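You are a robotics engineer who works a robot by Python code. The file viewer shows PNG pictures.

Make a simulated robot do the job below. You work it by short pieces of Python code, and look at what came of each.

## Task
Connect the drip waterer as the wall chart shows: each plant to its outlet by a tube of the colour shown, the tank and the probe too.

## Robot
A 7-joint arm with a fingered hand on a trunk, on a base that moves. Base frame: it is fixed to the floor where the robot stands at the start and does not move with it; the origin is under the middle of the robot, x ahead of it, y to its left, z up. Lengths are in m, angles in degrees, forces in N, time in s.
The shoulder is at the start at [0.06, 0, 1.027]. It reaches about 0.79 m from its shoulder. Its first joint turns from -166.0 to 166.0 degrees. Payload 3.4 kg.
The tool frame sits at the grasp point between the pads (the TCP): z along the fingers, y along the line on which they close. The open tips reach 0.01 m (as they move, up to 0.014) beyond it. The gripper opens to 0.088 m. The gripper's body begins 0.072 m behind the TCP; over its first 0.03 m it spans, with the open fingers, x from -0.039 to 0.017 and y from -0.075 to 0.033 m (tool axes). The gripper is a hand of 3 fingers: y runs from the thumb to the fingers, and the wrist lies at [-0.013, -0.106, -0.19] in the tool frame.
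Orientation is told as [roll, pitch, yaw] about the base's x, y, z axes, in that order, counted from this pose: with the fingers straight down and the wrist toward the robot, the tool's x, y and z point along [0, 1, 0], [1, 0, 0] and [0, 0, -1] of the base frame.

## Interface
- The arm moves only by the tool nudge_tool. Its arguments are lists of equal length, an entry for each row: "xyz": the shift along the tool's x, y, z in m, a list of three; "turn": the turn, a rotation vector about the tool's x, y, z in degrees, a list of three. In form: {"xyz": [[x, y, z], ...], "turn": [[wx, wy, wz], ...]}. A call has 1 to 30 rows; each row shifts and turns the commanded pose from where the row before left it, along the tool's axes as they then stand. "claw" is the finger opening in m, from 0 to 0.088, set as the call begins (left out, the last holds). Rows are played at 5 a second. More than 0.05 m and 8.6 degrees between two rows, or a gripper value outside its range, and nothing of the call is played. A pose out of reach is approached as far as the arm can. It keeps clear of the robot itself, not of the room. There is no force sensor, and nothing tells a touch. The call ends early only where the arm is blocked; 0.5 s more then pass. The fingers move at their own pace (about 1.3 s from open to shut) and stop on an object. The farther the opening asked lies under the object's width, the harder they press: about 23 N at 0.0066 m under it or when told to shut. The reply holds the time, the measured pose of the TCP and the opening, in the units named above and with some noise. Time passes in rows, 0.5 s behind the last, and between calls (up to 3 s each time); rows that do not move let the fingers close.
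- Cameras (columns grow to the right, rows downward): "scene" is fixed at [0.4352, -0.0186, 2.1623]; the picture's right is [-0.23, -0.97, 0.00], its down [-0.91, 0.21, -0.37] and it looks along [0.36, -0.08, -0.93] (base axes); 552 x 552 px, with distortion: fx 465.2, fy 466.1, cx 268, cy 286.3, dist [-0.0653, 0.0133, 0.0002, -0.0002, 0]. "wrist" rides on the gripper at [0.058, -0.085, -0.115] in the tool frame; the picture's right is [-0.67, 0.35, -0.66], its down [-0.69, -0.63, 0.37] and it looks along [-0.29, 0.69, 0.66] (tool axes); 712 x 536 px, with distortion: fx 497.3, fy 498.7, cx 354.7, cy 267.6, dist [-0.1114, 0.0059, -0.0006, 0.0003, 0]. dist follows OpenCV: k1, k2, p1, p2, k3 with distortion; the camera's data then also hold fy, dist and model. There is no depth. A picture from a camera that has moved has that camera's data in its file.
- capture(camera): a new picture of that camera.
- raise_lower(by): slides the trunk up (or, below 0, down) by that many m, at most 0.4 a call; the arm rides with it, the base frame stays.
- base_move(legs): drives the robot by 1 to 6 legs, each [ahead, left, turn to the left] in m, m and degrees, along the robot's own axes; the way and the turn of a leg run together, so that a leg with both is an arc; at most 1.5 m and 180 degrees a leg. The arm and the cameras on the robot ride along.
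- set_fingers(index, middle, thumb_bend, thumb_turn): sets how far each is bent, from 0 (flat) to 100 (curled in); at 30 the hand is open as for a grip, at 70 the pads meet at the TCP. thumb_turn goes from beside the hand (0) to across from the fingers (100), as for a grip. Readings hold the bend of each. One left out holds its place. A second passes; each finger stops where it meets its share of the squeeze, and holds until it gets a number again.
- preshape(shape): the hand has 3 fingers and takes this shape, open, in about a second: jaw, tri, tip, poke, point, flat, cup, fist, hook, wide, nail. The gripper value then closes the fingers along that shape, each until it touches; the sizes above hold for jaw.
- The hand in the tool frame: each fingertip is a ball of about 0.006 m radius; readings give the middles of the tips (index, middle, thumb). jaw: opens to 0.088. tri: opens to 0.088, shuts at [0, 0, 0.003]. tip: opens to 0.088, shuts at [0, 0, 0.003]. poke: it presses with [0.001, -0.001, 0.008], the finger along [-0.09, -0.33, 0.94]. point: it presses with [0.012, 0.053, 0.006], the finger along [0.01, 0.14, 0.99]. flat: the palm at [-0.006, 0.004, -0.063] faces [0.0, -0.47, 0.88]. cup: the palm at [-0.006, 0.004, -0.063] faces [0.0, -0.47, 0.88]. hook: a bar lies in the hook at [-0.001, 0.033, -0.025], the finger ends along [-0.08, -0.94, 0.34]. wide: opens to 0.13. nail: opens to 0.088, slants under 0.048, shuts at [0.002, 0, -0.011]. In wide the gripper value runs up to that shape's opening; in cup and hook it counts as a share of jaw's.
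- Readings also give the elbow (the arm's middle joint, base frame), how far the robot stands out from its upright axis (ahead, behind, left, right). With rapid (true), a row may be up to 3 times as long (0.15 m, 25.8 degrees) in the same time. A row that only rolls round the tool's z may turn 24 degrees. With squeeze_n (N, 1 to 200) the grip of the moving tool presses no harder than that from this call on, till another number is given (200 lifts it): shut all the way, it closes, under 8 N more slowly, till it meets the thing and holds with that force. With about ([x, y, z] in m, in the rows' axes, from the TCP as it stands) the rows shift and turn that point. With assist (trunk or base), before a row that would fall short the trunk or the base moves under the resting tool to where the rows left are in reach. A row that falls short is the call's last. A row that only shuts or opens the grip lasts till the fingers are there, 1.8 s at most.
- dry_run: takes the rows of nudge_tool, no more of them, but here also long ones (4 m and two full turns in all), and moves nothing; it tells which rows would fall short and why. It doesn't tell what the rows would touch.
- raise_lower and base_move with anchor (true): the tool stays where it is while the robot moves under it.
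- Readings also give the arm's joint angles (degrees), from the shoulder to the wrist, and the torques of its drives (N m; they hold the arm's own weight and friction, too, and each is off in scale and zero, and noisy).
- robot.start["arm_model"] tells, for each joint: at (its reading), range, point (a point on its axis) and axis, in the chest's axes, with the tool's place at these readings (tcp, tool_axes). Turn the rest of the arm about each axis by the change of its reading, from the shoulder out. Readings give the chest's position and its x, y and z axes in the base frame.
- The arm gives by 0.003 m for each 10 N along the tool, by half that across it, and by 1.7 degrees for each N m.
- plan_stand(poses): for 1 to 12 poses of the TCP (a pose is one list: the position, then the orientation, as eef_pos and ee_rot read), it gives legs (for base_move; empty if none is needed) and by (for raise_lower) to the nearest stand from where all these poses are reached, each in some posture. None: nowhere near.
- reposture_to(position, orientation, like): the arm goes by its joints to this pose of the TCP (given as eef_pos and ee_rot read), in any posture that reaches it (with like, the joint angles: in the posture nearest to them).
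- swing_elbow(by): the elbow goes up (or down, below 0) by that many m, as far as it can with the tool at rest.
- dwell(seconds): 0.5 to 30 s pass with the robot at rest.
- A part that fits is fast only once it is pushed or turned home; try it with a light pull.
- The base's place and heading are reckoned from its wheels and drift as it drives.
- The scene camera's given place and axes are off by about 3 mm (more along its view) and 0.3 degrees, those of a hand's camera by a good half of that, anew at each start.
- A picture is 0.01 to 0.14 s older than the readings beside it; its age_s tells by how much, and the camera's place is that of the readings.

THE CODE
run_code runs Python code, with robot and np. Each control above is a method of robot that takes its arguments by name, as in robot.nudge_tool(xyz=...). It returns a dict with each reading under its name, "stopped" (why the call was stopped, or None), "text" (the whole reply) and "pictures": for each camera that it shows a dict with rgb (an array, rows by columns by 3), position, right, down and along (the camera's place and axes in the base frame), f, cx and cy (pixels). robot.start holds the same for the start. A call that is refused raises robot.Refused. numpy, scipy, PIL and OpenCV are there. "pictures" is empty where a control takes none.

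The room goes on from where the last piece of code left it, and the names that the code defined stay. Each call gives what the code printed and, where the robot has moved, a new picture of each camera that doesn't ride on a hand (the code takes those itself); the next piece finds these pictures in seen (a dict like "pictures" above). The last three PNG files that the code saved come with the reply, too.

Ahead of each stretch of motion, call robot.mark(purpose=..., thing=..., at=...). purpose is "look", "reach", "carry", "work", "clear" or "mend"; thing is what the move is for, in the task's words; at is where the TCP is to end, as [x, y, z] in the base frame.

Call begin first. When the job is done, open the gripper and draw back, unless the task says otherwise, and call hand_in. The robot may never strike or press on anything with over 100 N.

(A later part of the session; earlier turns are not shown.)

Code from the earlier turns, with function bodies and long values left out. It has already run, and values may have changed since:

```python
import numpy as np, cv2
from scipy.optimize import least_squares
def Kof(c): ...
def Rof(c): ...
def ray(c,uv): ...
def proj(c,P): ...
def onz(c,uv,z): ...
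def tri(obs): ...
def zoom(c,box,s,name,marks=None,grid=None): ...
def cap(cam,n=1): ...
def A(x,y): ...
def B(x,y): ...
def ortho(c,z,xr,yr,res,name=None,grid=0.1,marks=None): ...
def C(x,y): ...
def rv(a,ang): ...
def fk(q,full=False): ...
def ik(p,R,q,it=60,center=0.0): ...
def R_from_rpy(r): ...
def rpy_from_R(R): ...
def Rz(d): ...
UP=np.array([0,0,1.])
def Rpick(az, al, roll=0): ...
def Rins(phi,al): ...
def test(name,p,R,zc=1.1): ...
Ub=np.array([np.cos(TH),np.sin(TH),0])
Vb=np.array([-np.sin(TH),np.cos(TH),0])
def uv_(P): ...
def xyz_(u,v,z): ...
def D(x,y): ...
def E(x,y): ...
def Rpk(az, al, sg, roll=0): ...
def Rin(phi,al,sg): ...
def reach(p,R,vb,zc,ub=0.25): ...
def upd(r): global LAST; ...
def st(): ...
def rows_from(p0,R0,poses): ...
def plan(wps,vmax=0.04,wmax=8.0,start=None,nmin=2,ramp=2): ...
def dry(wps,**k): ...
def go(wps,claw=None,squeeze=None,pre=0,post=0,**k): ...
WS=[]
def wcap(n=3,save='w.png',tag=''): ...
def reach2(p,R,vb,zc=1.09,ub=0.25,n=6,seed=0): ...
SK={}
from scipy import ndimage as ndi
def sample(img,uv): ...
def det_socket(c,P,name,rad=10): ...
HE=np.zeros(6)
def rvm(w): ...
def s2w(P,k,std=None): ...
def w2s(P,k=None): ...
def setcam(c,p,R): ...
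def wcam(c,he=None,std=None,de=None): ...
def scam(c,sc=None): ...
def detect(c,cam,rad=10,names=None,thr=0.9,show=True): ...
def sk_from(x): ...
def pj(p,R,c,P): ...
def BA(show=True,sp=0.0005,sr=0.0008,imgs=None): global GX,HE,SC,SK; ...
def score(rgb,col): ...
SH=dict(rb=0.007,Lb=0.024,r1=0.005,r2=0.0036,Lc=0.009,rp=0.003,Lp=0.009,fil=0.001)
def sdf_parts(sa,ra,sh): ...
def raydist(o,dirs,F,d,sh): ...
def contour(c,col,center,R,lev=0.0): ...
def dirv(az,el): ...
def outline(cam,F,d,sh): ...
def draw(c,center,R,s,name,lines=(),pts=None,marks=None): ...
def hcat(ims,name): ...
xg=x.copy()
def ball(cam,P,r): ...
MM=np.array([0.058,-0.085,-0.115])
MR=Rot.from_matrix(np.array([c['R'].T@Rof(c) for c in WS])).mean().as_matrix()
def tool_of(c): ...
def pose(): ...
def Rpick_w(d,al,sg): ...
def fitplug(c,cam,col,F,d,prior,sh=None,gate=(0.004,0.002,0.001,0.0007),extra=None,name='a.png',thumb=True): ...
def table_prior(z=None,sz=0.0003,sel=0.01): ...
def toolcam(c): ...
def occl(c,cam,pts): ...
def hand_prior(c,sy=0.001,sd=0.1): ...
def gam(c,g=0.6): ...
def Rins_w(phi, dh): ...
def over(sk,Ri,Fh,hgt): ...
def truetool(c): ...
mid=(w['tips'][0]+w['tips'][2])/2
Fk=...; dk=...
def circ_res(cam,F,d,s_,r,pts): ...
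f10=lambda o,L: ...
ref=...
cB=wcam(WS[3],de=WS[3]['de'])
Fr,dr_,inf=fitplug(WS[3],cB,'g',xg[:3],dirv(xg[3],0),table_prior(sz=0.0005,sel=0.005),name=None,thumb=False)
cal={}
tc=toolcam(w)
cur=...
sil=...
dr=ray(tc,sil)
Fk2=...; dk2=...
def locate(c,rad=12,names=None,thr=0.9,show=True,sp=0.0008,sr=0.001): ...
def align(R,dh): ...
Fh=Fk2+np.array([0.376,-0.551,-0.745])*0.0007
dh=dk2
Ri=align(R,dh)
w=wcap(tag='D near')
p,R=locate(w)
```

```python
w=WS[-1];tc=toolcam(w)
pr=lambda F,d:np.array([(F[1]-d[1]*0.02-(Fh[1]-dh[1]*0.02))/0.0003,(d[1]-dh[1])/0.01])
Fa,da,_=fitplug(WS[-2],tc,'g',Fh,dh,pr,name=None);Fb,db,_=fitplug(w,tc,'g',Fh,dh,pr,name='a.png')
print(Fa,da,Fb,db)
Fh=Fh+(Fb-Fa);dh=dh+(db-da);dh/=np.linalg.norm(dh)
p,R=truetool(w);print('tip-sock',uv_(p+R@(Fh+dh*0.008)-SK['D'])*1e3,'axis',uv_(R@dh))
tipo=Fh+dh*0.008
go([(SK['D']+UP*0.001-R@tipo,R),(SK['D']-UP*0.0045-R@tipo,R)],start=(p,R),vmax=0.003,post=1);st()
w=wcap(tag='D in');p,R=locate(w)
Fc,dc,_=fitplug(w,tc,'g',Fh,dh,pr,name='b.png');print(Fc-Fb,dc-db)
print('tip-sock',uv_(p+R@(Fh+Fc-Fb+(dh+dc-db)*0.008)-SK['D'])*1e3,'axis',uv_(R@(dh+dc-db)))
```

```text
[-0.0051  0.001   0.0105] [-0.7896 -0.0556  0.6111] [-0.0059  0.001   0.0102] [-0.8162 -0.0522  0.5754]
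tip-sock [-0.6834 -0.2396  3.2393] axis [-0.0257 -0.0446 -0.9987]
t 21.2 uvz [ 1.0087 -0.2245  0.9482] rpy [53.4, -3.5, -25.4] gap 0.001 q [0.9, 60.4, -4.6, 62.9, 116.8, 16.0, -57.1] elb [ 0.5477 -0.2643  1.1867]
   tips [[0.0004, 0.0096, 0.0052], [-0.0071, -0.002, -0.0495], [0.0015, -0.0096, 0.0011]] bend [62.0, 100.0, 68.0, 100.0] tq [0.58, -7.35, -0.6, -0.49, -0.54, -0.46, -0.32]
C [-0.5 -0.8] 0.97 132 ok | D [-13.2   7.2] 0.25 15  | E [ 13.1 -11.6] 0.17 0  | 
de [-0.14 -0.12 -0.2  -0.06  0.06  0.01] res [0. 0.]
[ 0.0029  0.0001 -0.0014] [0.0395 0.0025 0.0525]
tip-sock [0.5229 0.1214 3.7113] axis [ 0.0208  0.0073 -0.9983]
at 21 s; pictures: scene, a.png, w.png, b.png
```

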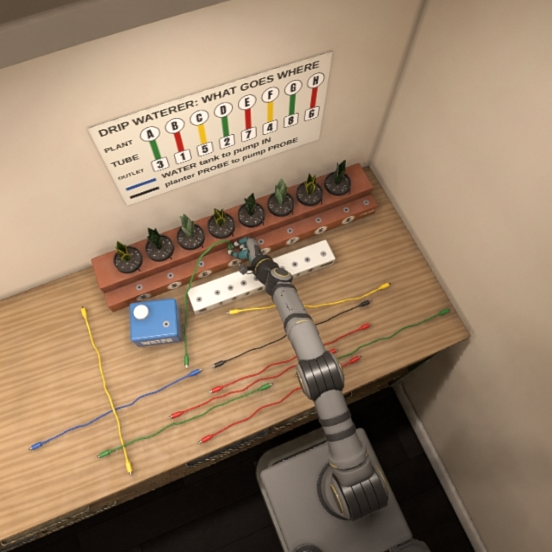

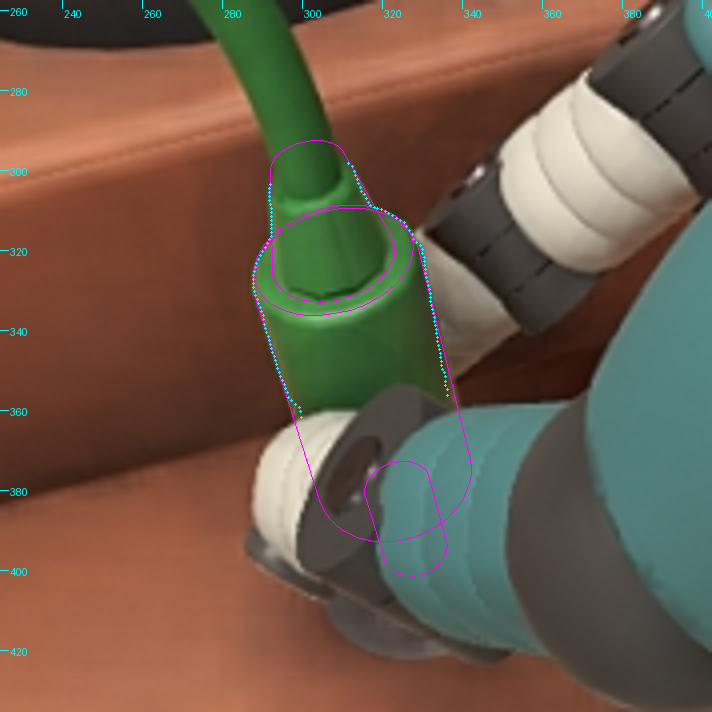

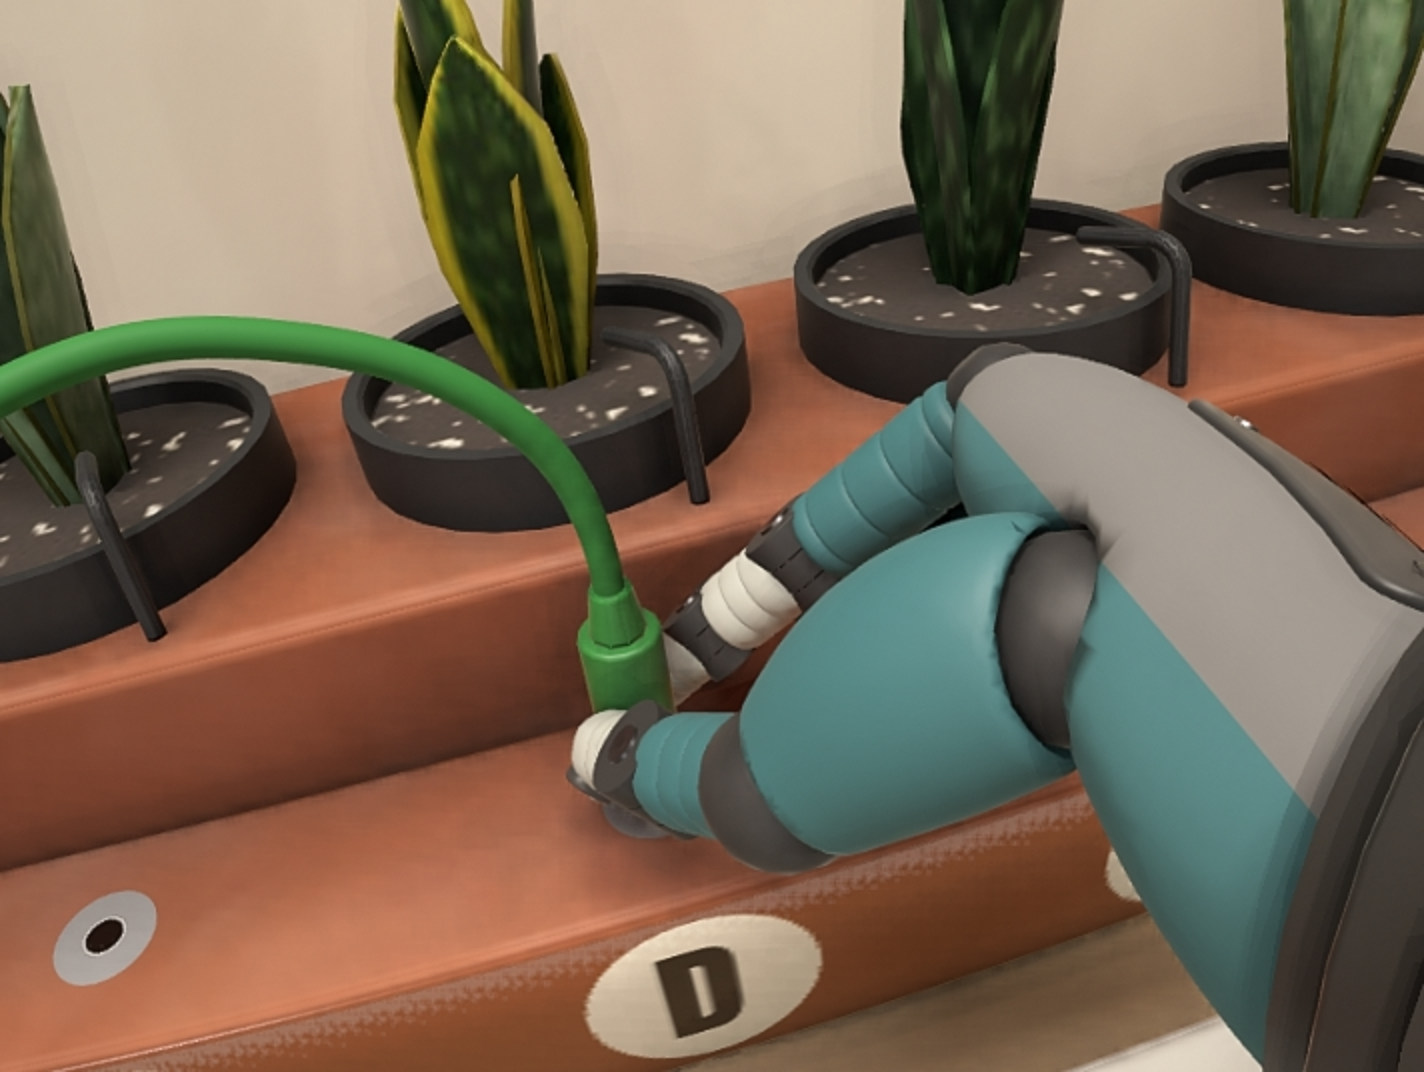

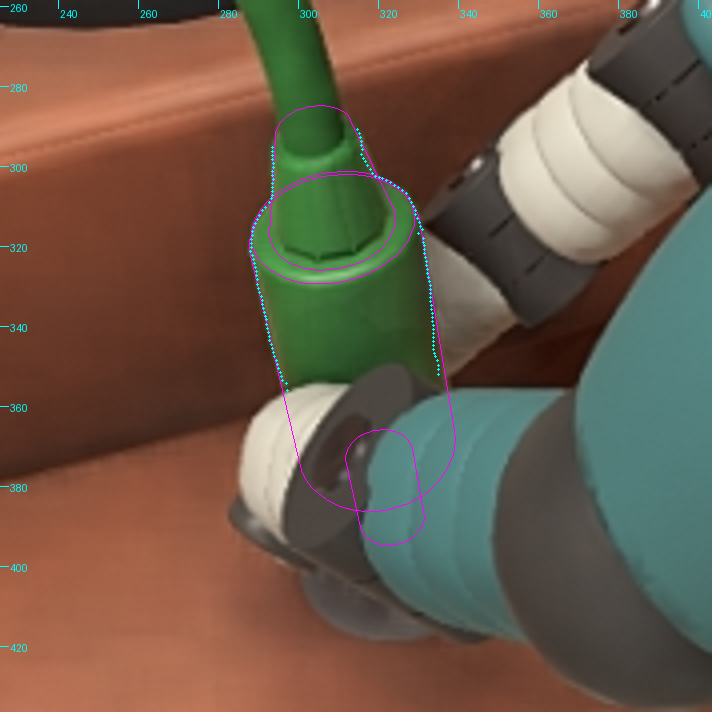

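```python
def sil_points(cam,F,d,sh,n_side=26):
    # sample points of the outline, with outward normals in the picture
    ol=outline(cam,F,d,sh);polys=[o.astype(np.float32) for o in ol[:2]];P=[];N=[]
    for j,poly in enumerate(polys):
        seg=np.linalg.norm(np.diff(poly,axis=0),axis=1);S=np.r_[0,np.cumsum(seg)];stp=max(S[-1]/110,0.7) if j==0 else max(S[-1]/40,0.7)
        ss=np.arange(0,S[-1],stp);f=lambda s_:np.c_[np.interp(s_%S[-1],S,poly[:,0]),np.interp(s_%S[-1],S,poly[:,1])]
        p=f(ss);t=f(ss+1)-f(ss-1);n=np.c_[t[:,1],-t[:,0]];n/=np.linalg.norm(n,axis=1)[:,None]
        n*=np.sign(((p-poly.mean(0))*n).sum(1))[:,None]
        keep=np.array([cv2.pointPolygonTest(polys[1-j],(float(a),float(b)),True)<-1.0 for a,b in p])
        if j==1:
            ax=proj(cam,F-d*0.04)-proj(cam,F-d*0.02);ax/=np.linalg.norm(ax);keep&=(n@ax<0.55)
        P.append(p[keep]);N.append(n[keep])
    return np.concatenate(P),np.concatenate(N)
def edges(c,P,N,rng):
    img=np.sqrt(c['rgb'].astype(np.float32))*12
    o=np.arange(-rng-1,rng+1.01,0.25);T=np.c_[-N[:,1],N[:,0]]
    pr=sum(sample(img,P[:,None]+N[:,None]*o[None,:,None]+T[:,None]*k) for k in(-0.8,0,0.8))/3
    g=np.linalg.norm(ndi.gaussian_filter1d(pr,2.0,axis=1,order=1),axis=2)*4;g[:,:4]=0;g[:,-4:]=0
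    i=(g*np.exp(-0.5*(o/(rng*1.2))**2)).argmax(1);ar=np.arange(len(i));a,b,cc=g[ar,np.maximum(i-1,0)],g[ar,i],g[ar,np.minimum(i+1,len(o)-1)]
    ok=(b>=a-0.2)&(b>=cc-0.2)&(i>4)&(i<len(o)-5)&(b>4)
    e=o[i]+0.25*np.clip(0.5*(a-cc)/np.minimum(a-2*b+cc,-1e-6),-1,1)
    return P+N*e[:,None],b,ok
def refit(c,cam,F,d,prior,sh=None,thumb=True,rngs=(2.5,1.75,1.5),name='a.png',mask=None,xres=None):
    sh=sh or SH;o=cam['position']
    for rng in rngs:
        P,N=sil_points(cam,F,d,sh);E_,b,ok=edges(c,P,N,rng)
        if thumb: ok&=~occl(c,cam,P)
        if mask is not None: ok&=mask(P)
        H,W=c['rgb'].shape[:2];ok&=(P[:,0]>3)&(P[:,0]<W-4)&(P[:,1]>3)&(P[:,1]<H-4)
        E_=E_[ok];wt=np.minimum(b[ok]/12,1);dr=ray(cam,E_)
        a=np.cross(d,[0.21,0.33,0.9]);a/=np.linalg.norm(a);bb=np.cross(d,a);C0=F-d*0.012;d0=d
        def un(x):
            dd=d0+a*x[3]+bb*x[4];dd/=np.linalg.norm(dd);return C0+x[:3]+dd*0.012,dd
        def fn(x):
            FF,dd=un(x);v,t,sa=raydist(o,dr,FF,dd,sh);r=v/t*497/0.3;r=np.sign(r)*np.sqrt(2.25*np.log1p((r/1.5)**2))
            return np.r_[r*wt*0.5,prior(FF,dd),xres(FF,dd) if xres else []]
        s_=least_squares(fn,np.zeros(5),x_scale=[1e-3]*3+[.02]*2,max_nfev=15);F,d=un(s_.x)
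    v,t,sa=raydist(o,dr,F,d,sh);cov=np.linalg.pinv(s_.jac.T@s_.jac)
    Rr=0.026*497/np.linalg.norm(F-o);im=draw(c,proj(cam,F-d*0.014),int(Rr),max(2,int(350/Rr)),name,outline(cam,F,d,sh),E_)
    return F,d,dict(n=len(dr),med=round(float(np.median(np.abs(v/t*497))),2),sd=np.round(np.sqrt(np.diag(cov))*[1e3,1e3,1e3,57,57],2),im=im)
none=lambda F,d:np.zeros(0)
ims=[]
for rb in (0.0062,0.0063,0.0064,0.0065):
    sh=dict(SH,rb=rb,r1=0.0044,r2=0.0030,Lc=0.008)
    F_,d_,inf=refit(WS[3],cB,Fr,dr_,lambda F,d:np.array([d[2]/0.01]),sh,thumb=False,name=None);print(rb,F_,d_,inf['n'],inf['med'],inf['sd'])
ims.append(inf['im'])
sh=dict(SH,r1=0.0044,r2=0.0030,Lc=0.008)
for c in WS[-3:]:
    tc=toolcam(c);F0,d0,_=fitplug(c,tc,'g',Fh,dh,pr,name=None)
    F_,d_,inf=refit(c,tc,F0,d0,lambda F,d:np.array([(d[1]+0.04)/0.03]),sh,name=None);p,R=truetool(c)
    print(c['tag'],F_,d_,inf['n'],inf['med'],inf['sd'],'tip-sock',uv_(p+R@(F_+d_*0.008)-SK['D'])*1e3,'axis',uv_(R@d_));ims.append(inf['im'])
hcat(ims[:2],'a.png');hcat(ims[2:],'b.png')
```

```text
0.0062 [ 0.911  -0.3404  0.8853] [ 0.5273 -0.8496 -0.0148] 86 0.23 [0.81 0.47 0.54 0.57 0.34]
0.0063 [ 0.9122 -0.3412  0.8844] [ 0.5275 -0.8494 -0.0157] 92 0.2 [0.71 0.41 0.48 0.55 0.32]
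0.0064 [ 0.9135 -0.342   0.8835] [ 0.5241 -0.8516 -0.0108] 92 0.14 [0.47 0.27 0.33 0.51 0.31]
0.0065 [ 0.9154 -0.3431  0.8822] [ 0.5204 -0.8539 -0.0066] 93 0.12 [0.66 0.39 0.45 0.54 0.32]
D hover [-0.0051  0.0011  0.0107] [-0.7845 -0.0463  0.6184] 51 0.09 [0.25 0.48 0.56 0.93 1.52] tip-sock [ 2.7332 -0.984  24.3091] axis [-0.0498 -0.0001 -0.9988]
D near [-0.0055  0.0008  0.0098] [-0.8105 -0.0407  0.5843] 56 0.08 [0.24 0.46 0.54 0.96 1.63] tip-sock [-0.0556  0.3217  3.0645] axis [ 0.0014 -0.0241 -0.9997]
D in [-0.0029  0.0015  0.0092] [-0.7717 -0.0464  0.6343] 56 0.09 [0.23 0.44 0.51 0.88 1.37] tip-sock [1.8529 0.7345 2.8003] axis [ 0.0398  0.0306 -0.9987]
at 21 s; pictures: a.png, b.png
```

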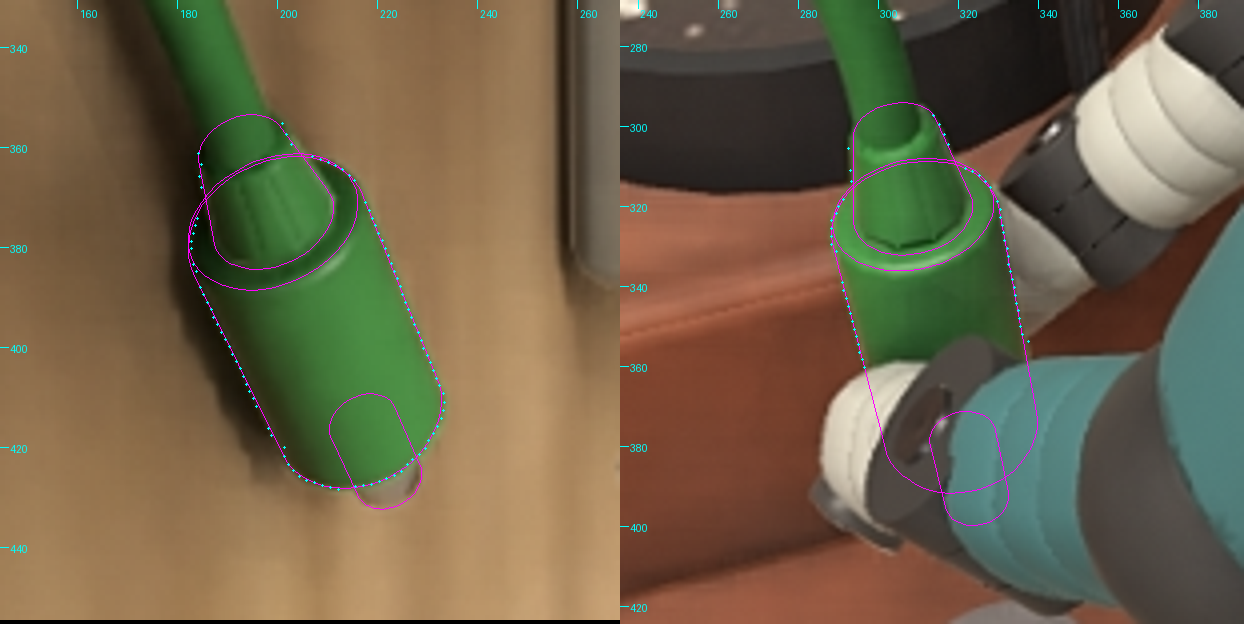

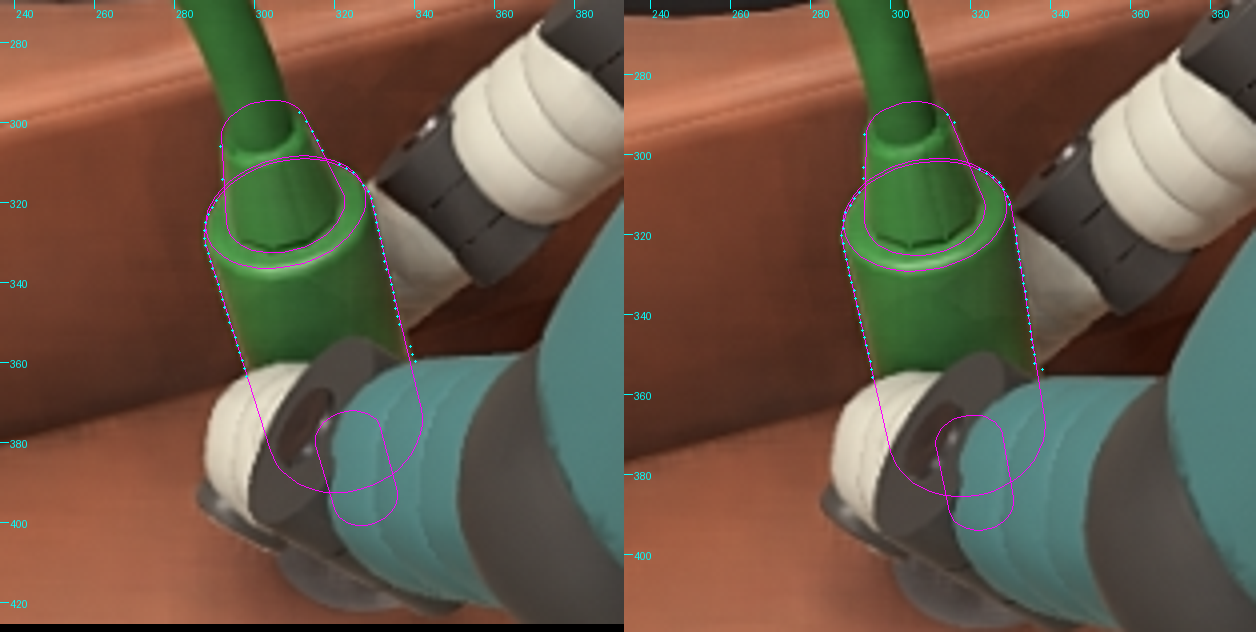

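```python
SH.update(rb=0.00643,r1=0.0045,r2=0.00305,Lc=0.008)
dyp=lambda F,d:np.array([(d[1]+0.04)/0.03])
for c in WS[-2:]:
    tc=toolcam(c);F0,d0,_=fitplug(c,tc,'g',Fh,dh,pr,name=None)
    F_,d_,inf=refit(c,tc,F0,d0,dyp,name=None);p,R=truetool(c)
    print(c['tag'],F_,d_,inf['n'],inf['med'],'tip-sock',uv_(p+R@(F_+d_*0.008)-SK['D'])*1e3,'axis',uv_(R@d_))
robot.mark(purpose='mend',thing='green plug into plant D',at=list(over('D',R,F_,0)))
go([(p+UP*0.008-Ub*0.0005,R),(p+UP*0.009-Ub*0.0025-Vb*0.0006,R)],start=(p,R),vmax=0.005,post=1);st()
w=wcap(tag='D near2');p,R=locate(w);tc=toolcam(w)
F0,d0,_=fitplug(w,tc,'g',Fh,dh,pr,name=None);Fh,dh,inf=refit(w,tc,F0,d0,dyp)
print(Fh,dh,inf['n'],inf['med'],'tip-sock',uv_(p+R@(Fh+dh*0.008)-SK['D'])*1e3,'axis',uv_(R@dh))
```

```text
D near [-0.0065  0.0027  0.0122] [-0.8112 -0.0422  0.5833] 52 0.08 tip-sock [2.353  0.2667 0.9326] axis [-0.0005 -0.0242 -0.9997]
D in [-0.0038  0.0034  0.0117] [-0.7685 -0.0497  0.6379] 58 0.09 tip-sock [4.3543 0.8245 0.7092] axis [ 0.0398  0.0365 -0.9985]
t 23.0 uvz [ 1.0056 -0.224   0.9504] rpy [53.1, -3.1, -25.4] gap 0.0004 q [1.0, 59.1, -4.4, 64.4, 116.0, 15.8, -56.6] elb [ 0.5448 -0.2683  1.1912]
   tips [[0.0011, 0.0099, 0.0053], [-0.0071, -0.002, -0.0495], [-0.0007, -0.0106, 0.0027]] bend [62.0, 100.0, 67.0, 100.0] tq [1.55, -13.75, -0.39, -5.27, 0.11, 0.46, 0.02]
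C [-2.6 -0.4] 0.97 132 ok | D [-13.2 -13.2] 0.26 28  | E [13.  10.9] 0.14 0  | 
de [ 0.1  -0.65 -0.46 -0.21  0.05 -0.11] res [0. 0.]
[-0.0066  0.0026  0.0117] [-0.8398 -0.0351  0.5418] 56 0.11 tip-sock [-0.5939 -0.7477  1.1093] axis [-0.0231 -0.0681 -0.9974]
at 23 s; pictures: scene, w.png, a.png
```

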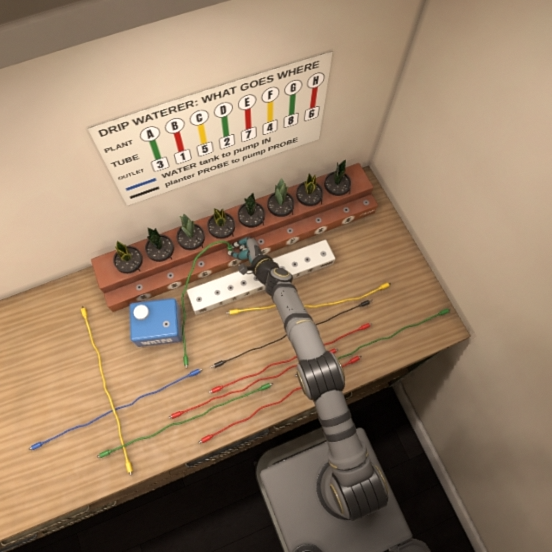

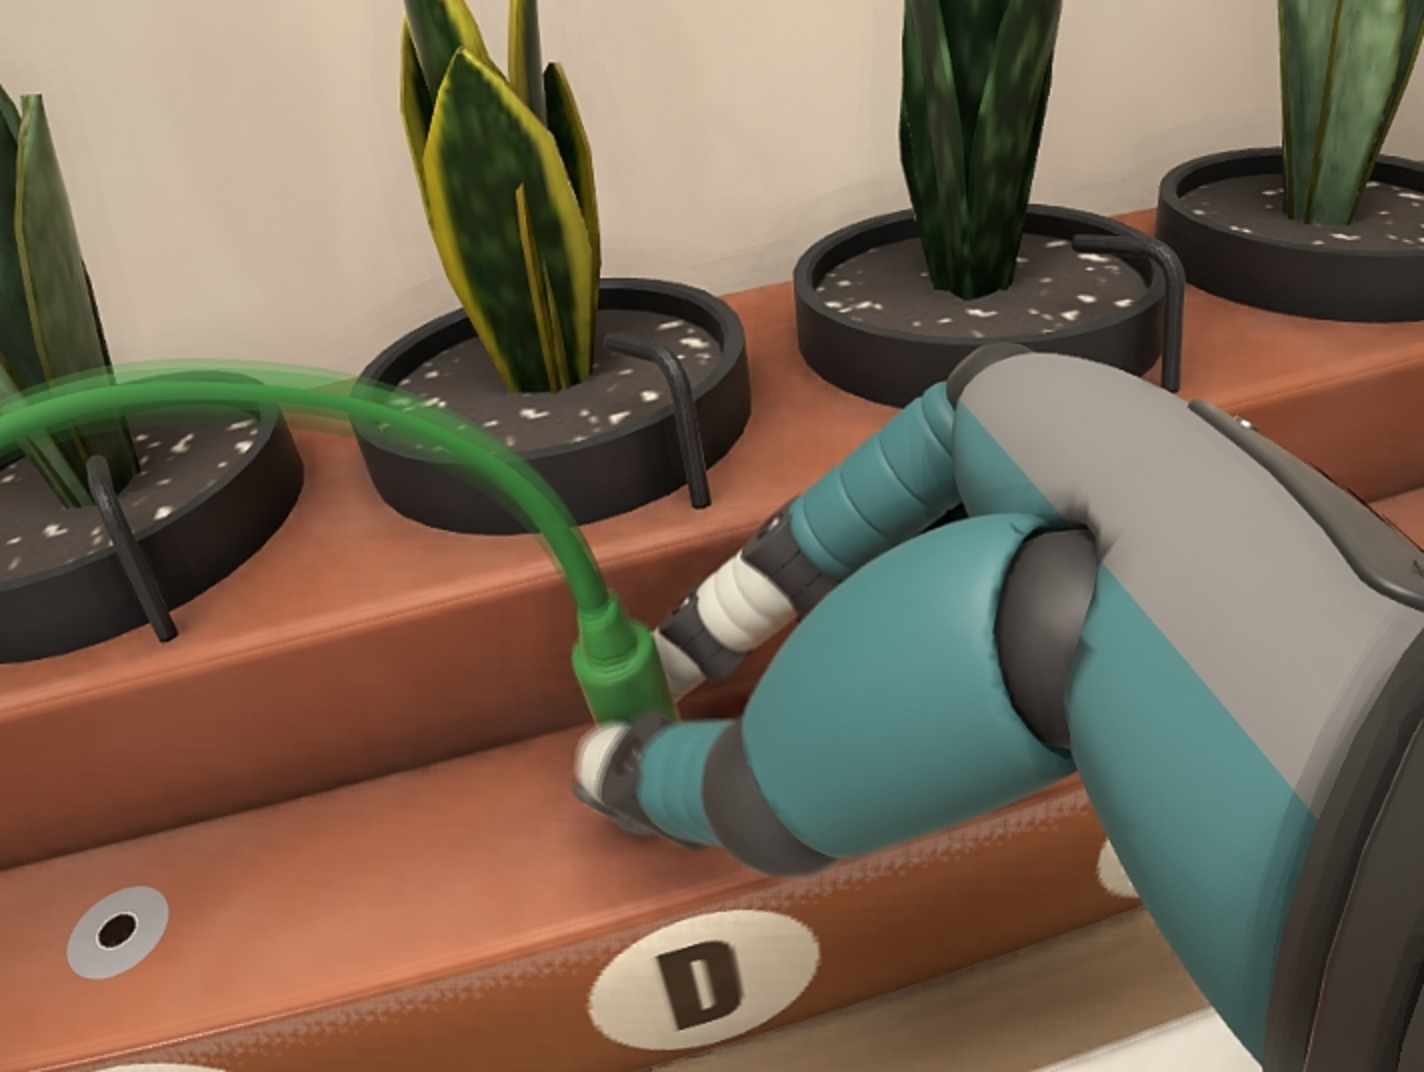

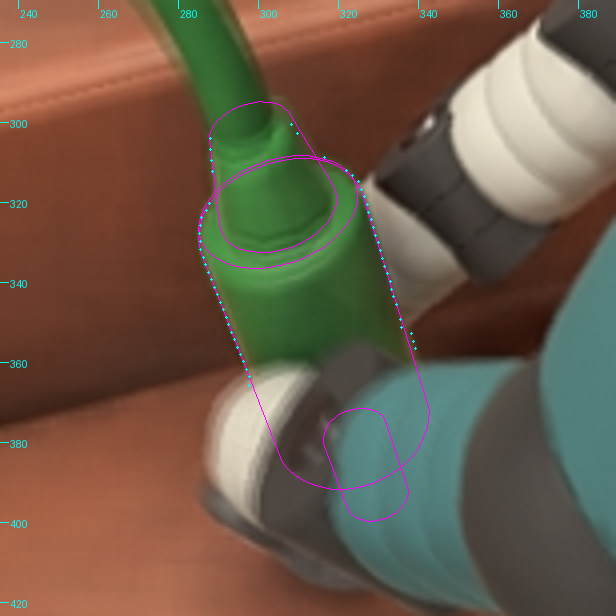

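```python
tipo=Fh+dh*0.008;Ri=align(R,dh)
robot.mark(purpose='work',thing='green plug into plant D',at=list(over('D',Ri,Fh,0)))
go([(SK['D']+UP*0.0005-Ri@tipo,Ri),(SK['D']-UP*0.006-Ri@tipo,Ri)],start=(p,R),vmax=0.003);st()
def look(sk,col,tag='',name='a.png',save='w.png'):
    global Fh,dh,p,R,w
    w=wcap(n=1,tag=tag or sk,save=save);p,R=locate(w,show=False);tc=toolcam(w)
    pr=lambda F,d:np.array([(F[1]-d[1]*0.02-(Fh[1]-dh[1]*0.02))/0.0003,(d[1]-dh[1])/0.01])
    F0,d0,_=fitplug(w,tc,col,Fh,dh,pr,name=None);Fh,dh,inf=refit(w,tc,F0,d0,dyp,name=name)
    print(list(w['obs']),'F',Fh,'d',dh,inf['n'],inf['med'],'tip-sock',np.round(uv_(p+R@(Fh+dh*0.008)-SK[sk])*1e3,1),'axis',uv_(R@dh))
look('D','g')
```

```text
t 25.0 uvz [ 1.008  -0.226   0.9444] rpy [57.4, -2.1, -25.5] gap 0.0005 q [1.6, 60.8, -4.8, 64.4, 122.7, 20.1, -60.0] elb [ 0.5504 -0.2686  1.1813]
   tips [[0.0004, 0.0102, 0.0057], [-0.0071, -0.002, -0.0495], [0.002, -0.0089, 0.0015]] bend [62.0, 100.0, 68.0, 100.0] tq [1.52, -10.99, -0.49, -3.38, -0.11, -0.1, -0.13]
['C'] F [-0.0045  0.0034  0.0116] d [-0.8195 -0.0622  0.5697] 58 0.14 tip-sock [ 1.4  0.5 -2.1] axis [-0.0009  0.0468 -0.9989]
at 25 s; pictures: scene, w.png, a.png
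```

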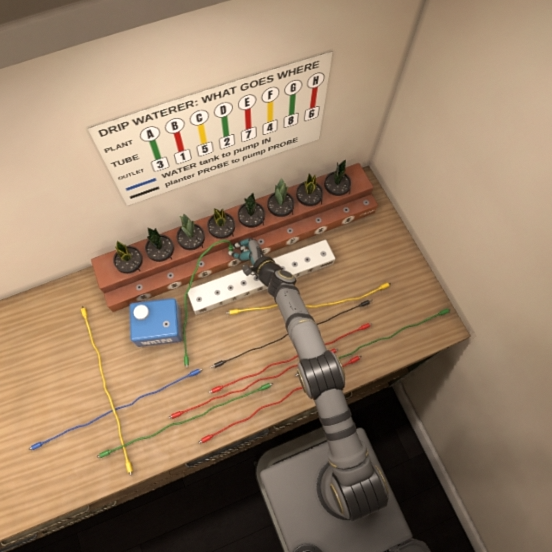

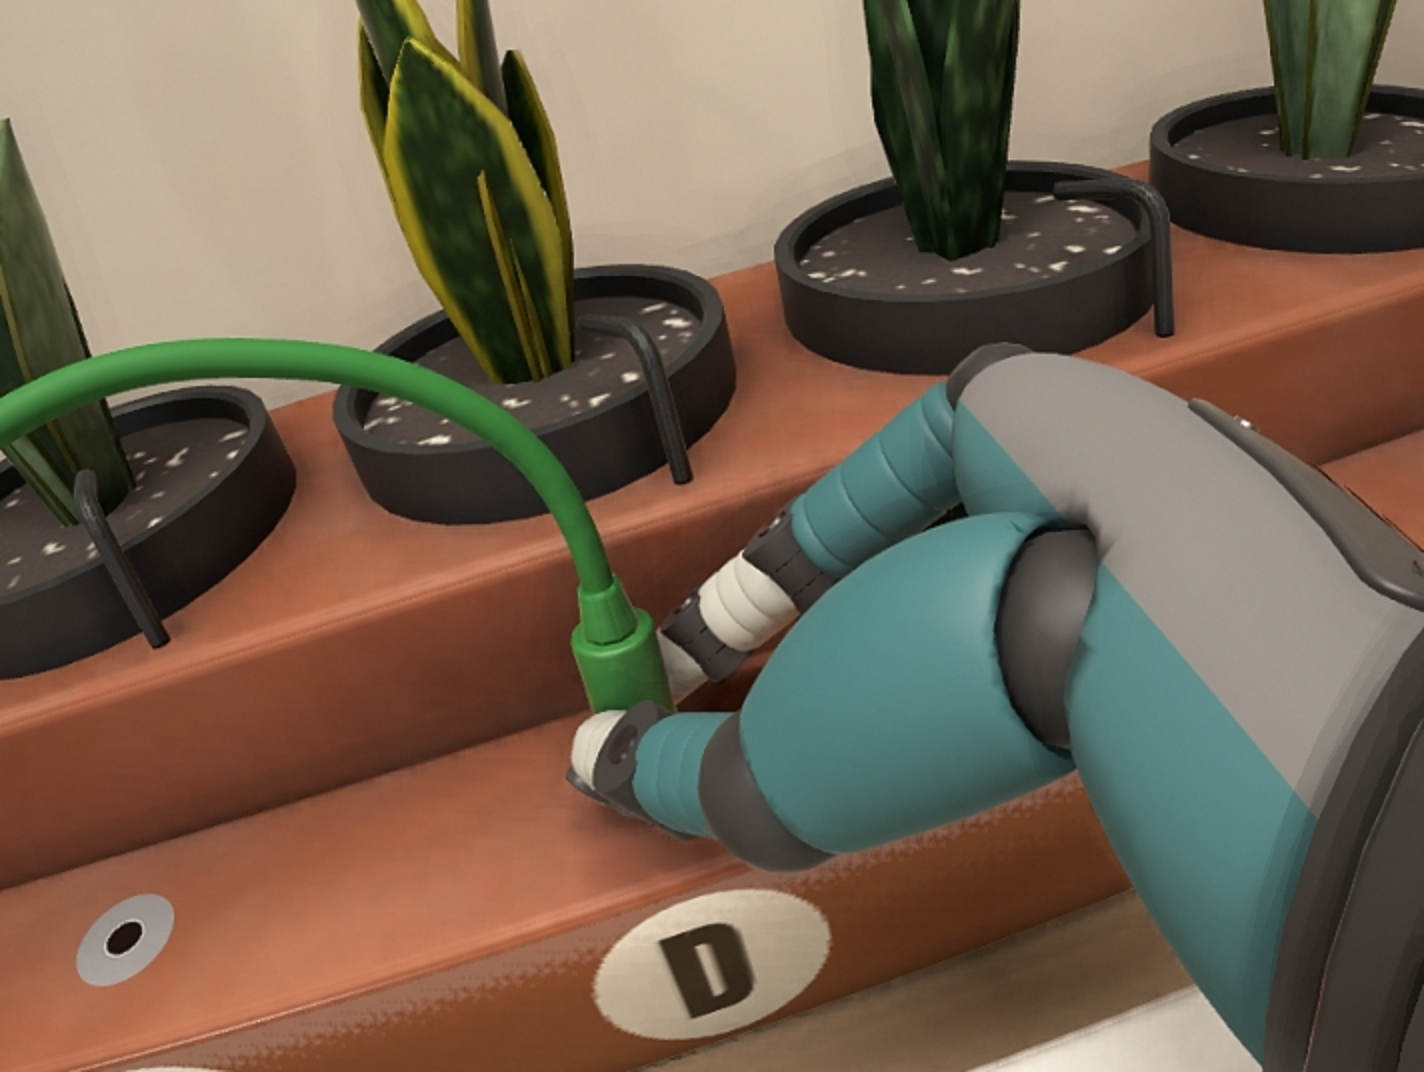

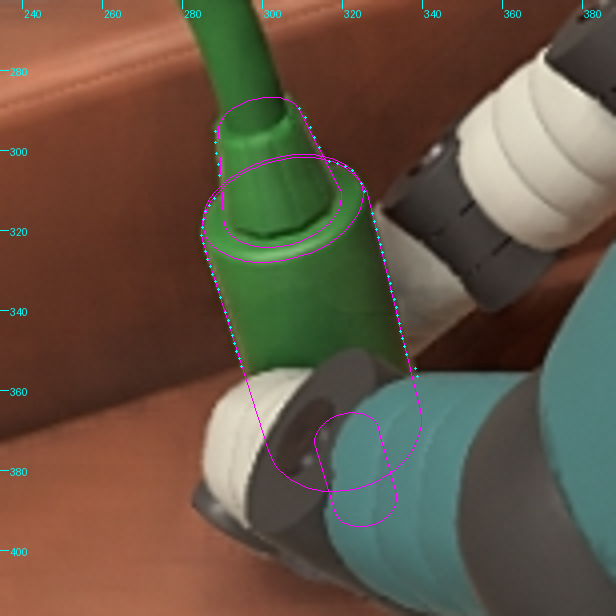

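```python
go([(p-UP*0.007,R)],start=(p,R),vmax=0.003);st()
look('D','g')
```

```text
t 26.4 uvz [ 1.0058 -0.2274  0.9432] rpy [57.7, -2.2, -25.5] gap 0.0016 q [1.6, 61.4, -5.1, 64.2, 123.9, 20.7, -60.9] elb [ 0.5492 -0.2689  1.1832]
   tips [[0.0004, 0.0102, 0.0057], [-0.0071, -0.002, -0.0495], [0.003, -0.0088, 0.0022]] bend [62.0, 100.0, 67.0, 100.0] tq [0.77, -6.28, -1.06, 0.9, -0.74, -0.98, -0.38]
['C'] F [-0.0032  0.0044  0.0117] d [-0.7801 -0.0546  0.6232] 57 0.16 tip-sock [ 2.3 -0.2 -3.2] axis [ 0.048   0.1012 -0.9937]
at 26 s; pictures: scene, w.png, a.png
```

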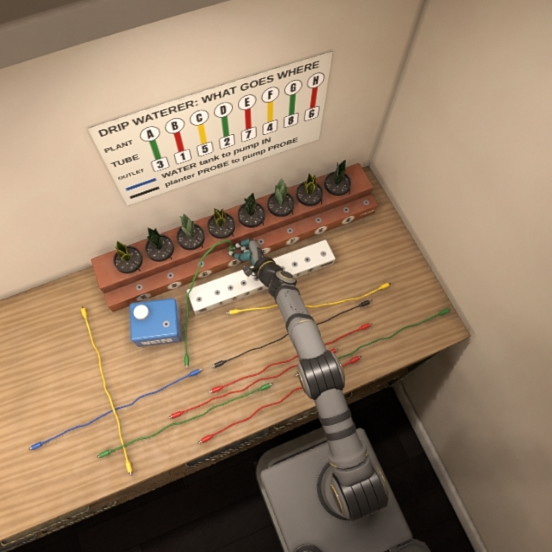

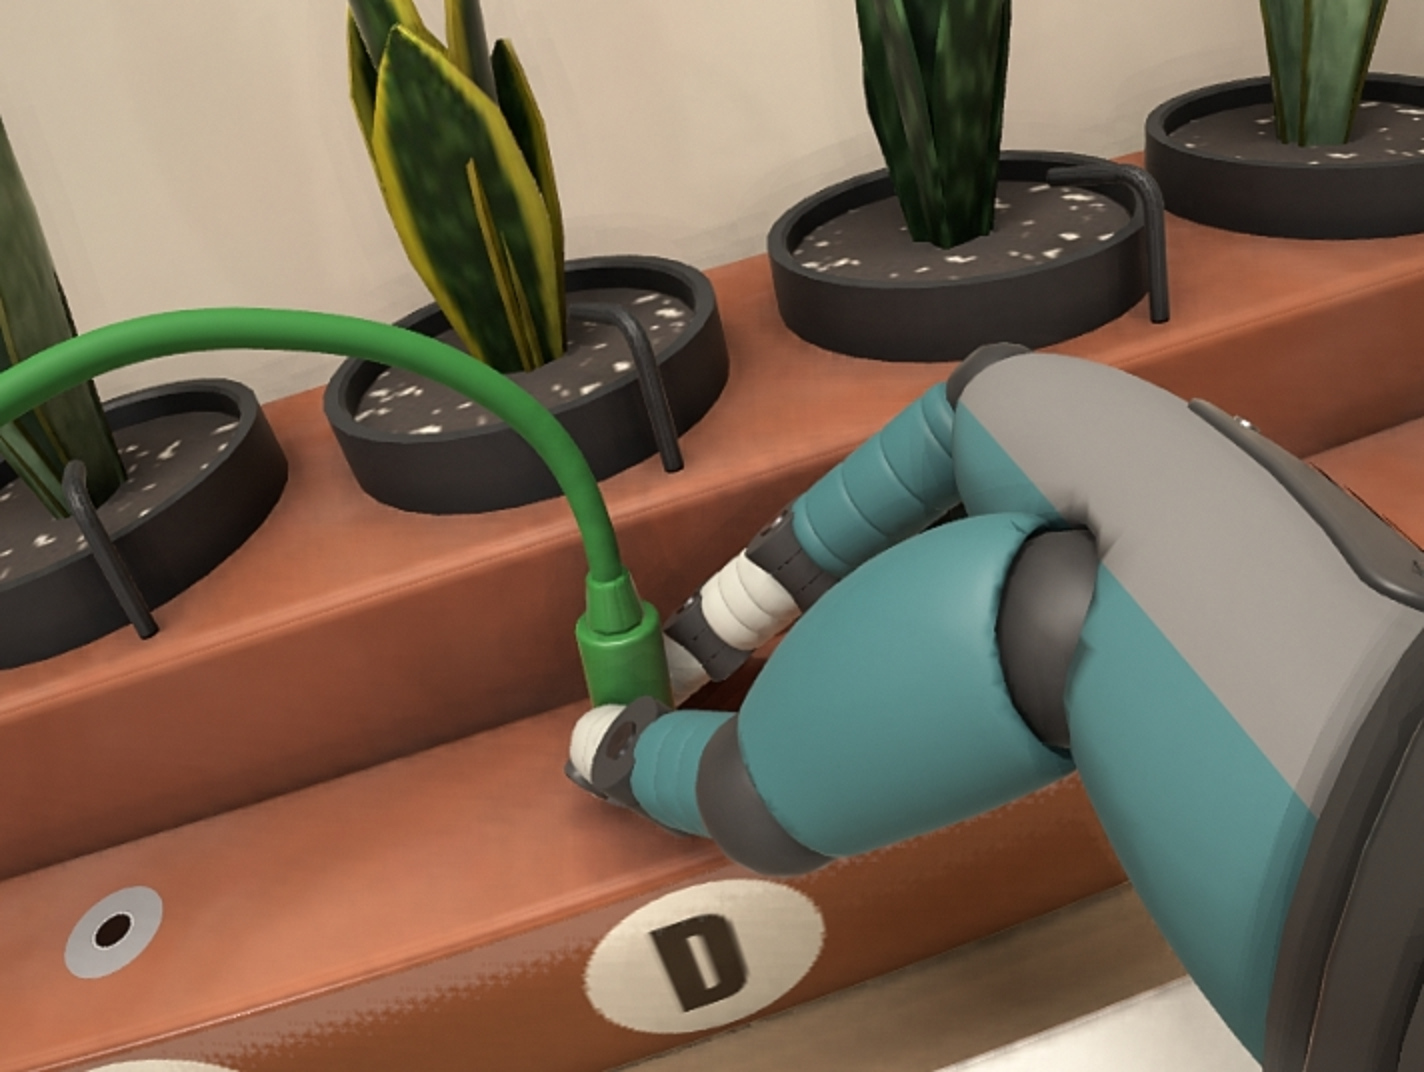

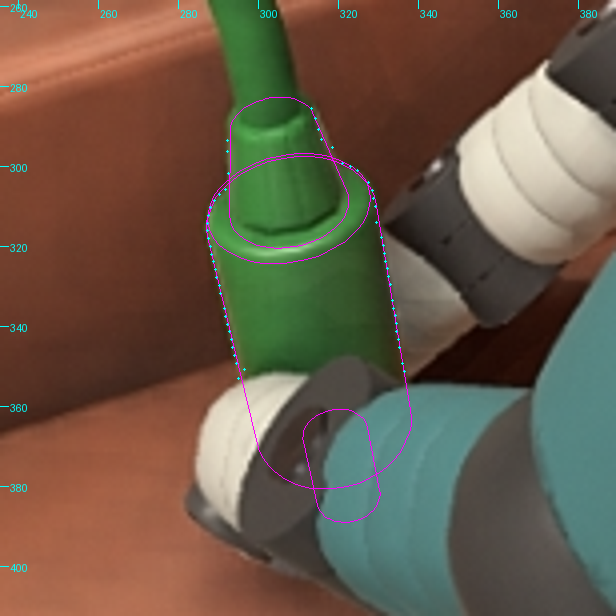

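```python
go([(p+Ub*0.0022+Vb*0.0022,R)],start=(p,R),vmax=0.002,squeeze=24,post=1);st()
look('D','g')
```

```text
t 27.6 uvz [ 1.0067 -0.2248  0.9428] rpy [57.6, -2.1, -25.5] gap 0.0 q [1.5, 61.8, -4.9, 63.3, 123.0, 20.1, -60.0] elb [ 0.5501 -0.2663  1.177 ]
   tips [[0.001, 0.0088, 0.0053], [-0.0071, -0.002, -0.0495], [0.0021, -0.0091, 0.0027]] bend [63.0, 100.0, 67.0, 100.0] tq [0.13, -8.34, -0.1, -1.89, -0.5, -0.57, -0.22]
['C'] F [-0.0039  0.0033  0.0106] d [-0.8416 -0.0545  0.5374] 62 0.11 tip-sock [ 1.7  0.4 -3.5] axis [-0.0142  0.0116 -0.9998]
at 28 s; pictures: scene, w.png, a.png
```

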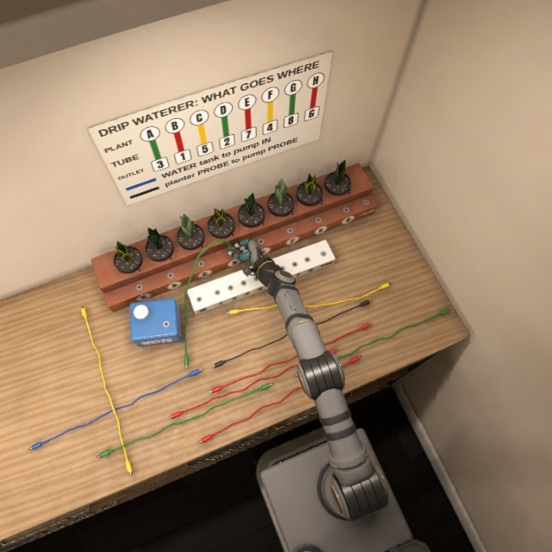

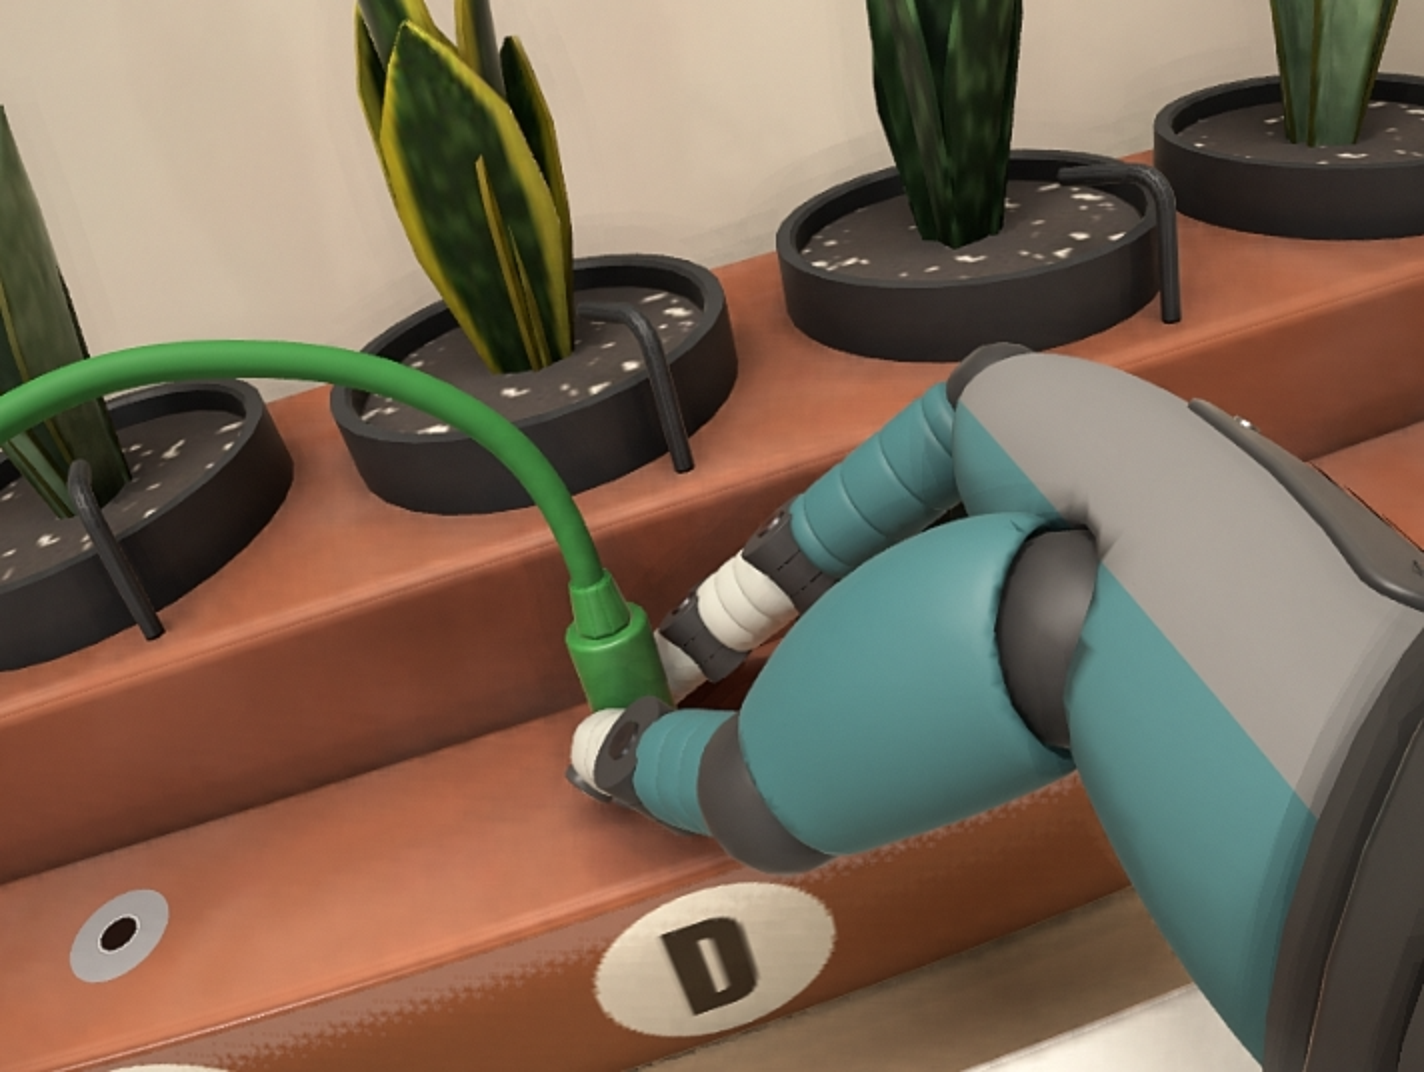

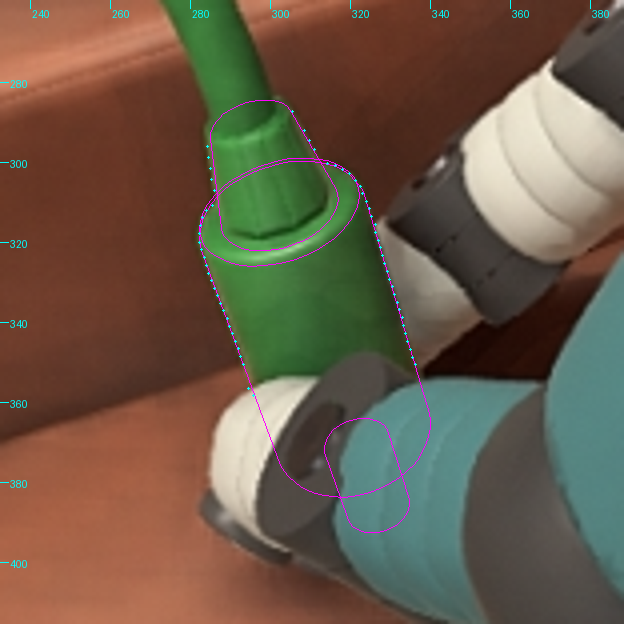

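```python
go([(p-UP*0.007+Ub*0.0012+Vb*0.0012,R)],start=(p,R),vmax=0.003,post=1);st()
look('D','g')
```

```text
t 29.0 uvz [ 1.0084 -0.2244  0.9399] rpy [57.7, -2.3, -25.5] gap 0.0001 q [1.4, 62.8, -5.1, 62.5, 123.9, 20.4, -60.7] elb [ 0.5512 -0.2657  1.1785]
   tips [[0.001, 0.0088, 0.0053], [-0.0071, -0.002, -0.0495], [0.0039, -0.009, 0.0018]] bend [63.0, 100.0, 68.0, 99.0] tq [-0.94, -3.29, -0.17, 1.36, -0.85, -1.23, -0.44]
['C'] F [-0.002   0.0033  0.009 ] d [-0.8758 -0.0647  0.4782] 66 0.09 tip-sock [ 2.7  0.8 -4.8] axis [-0.0559 -0.0362 -0.9978]
at 29 s; pictures: scene, w.png, a.png
```

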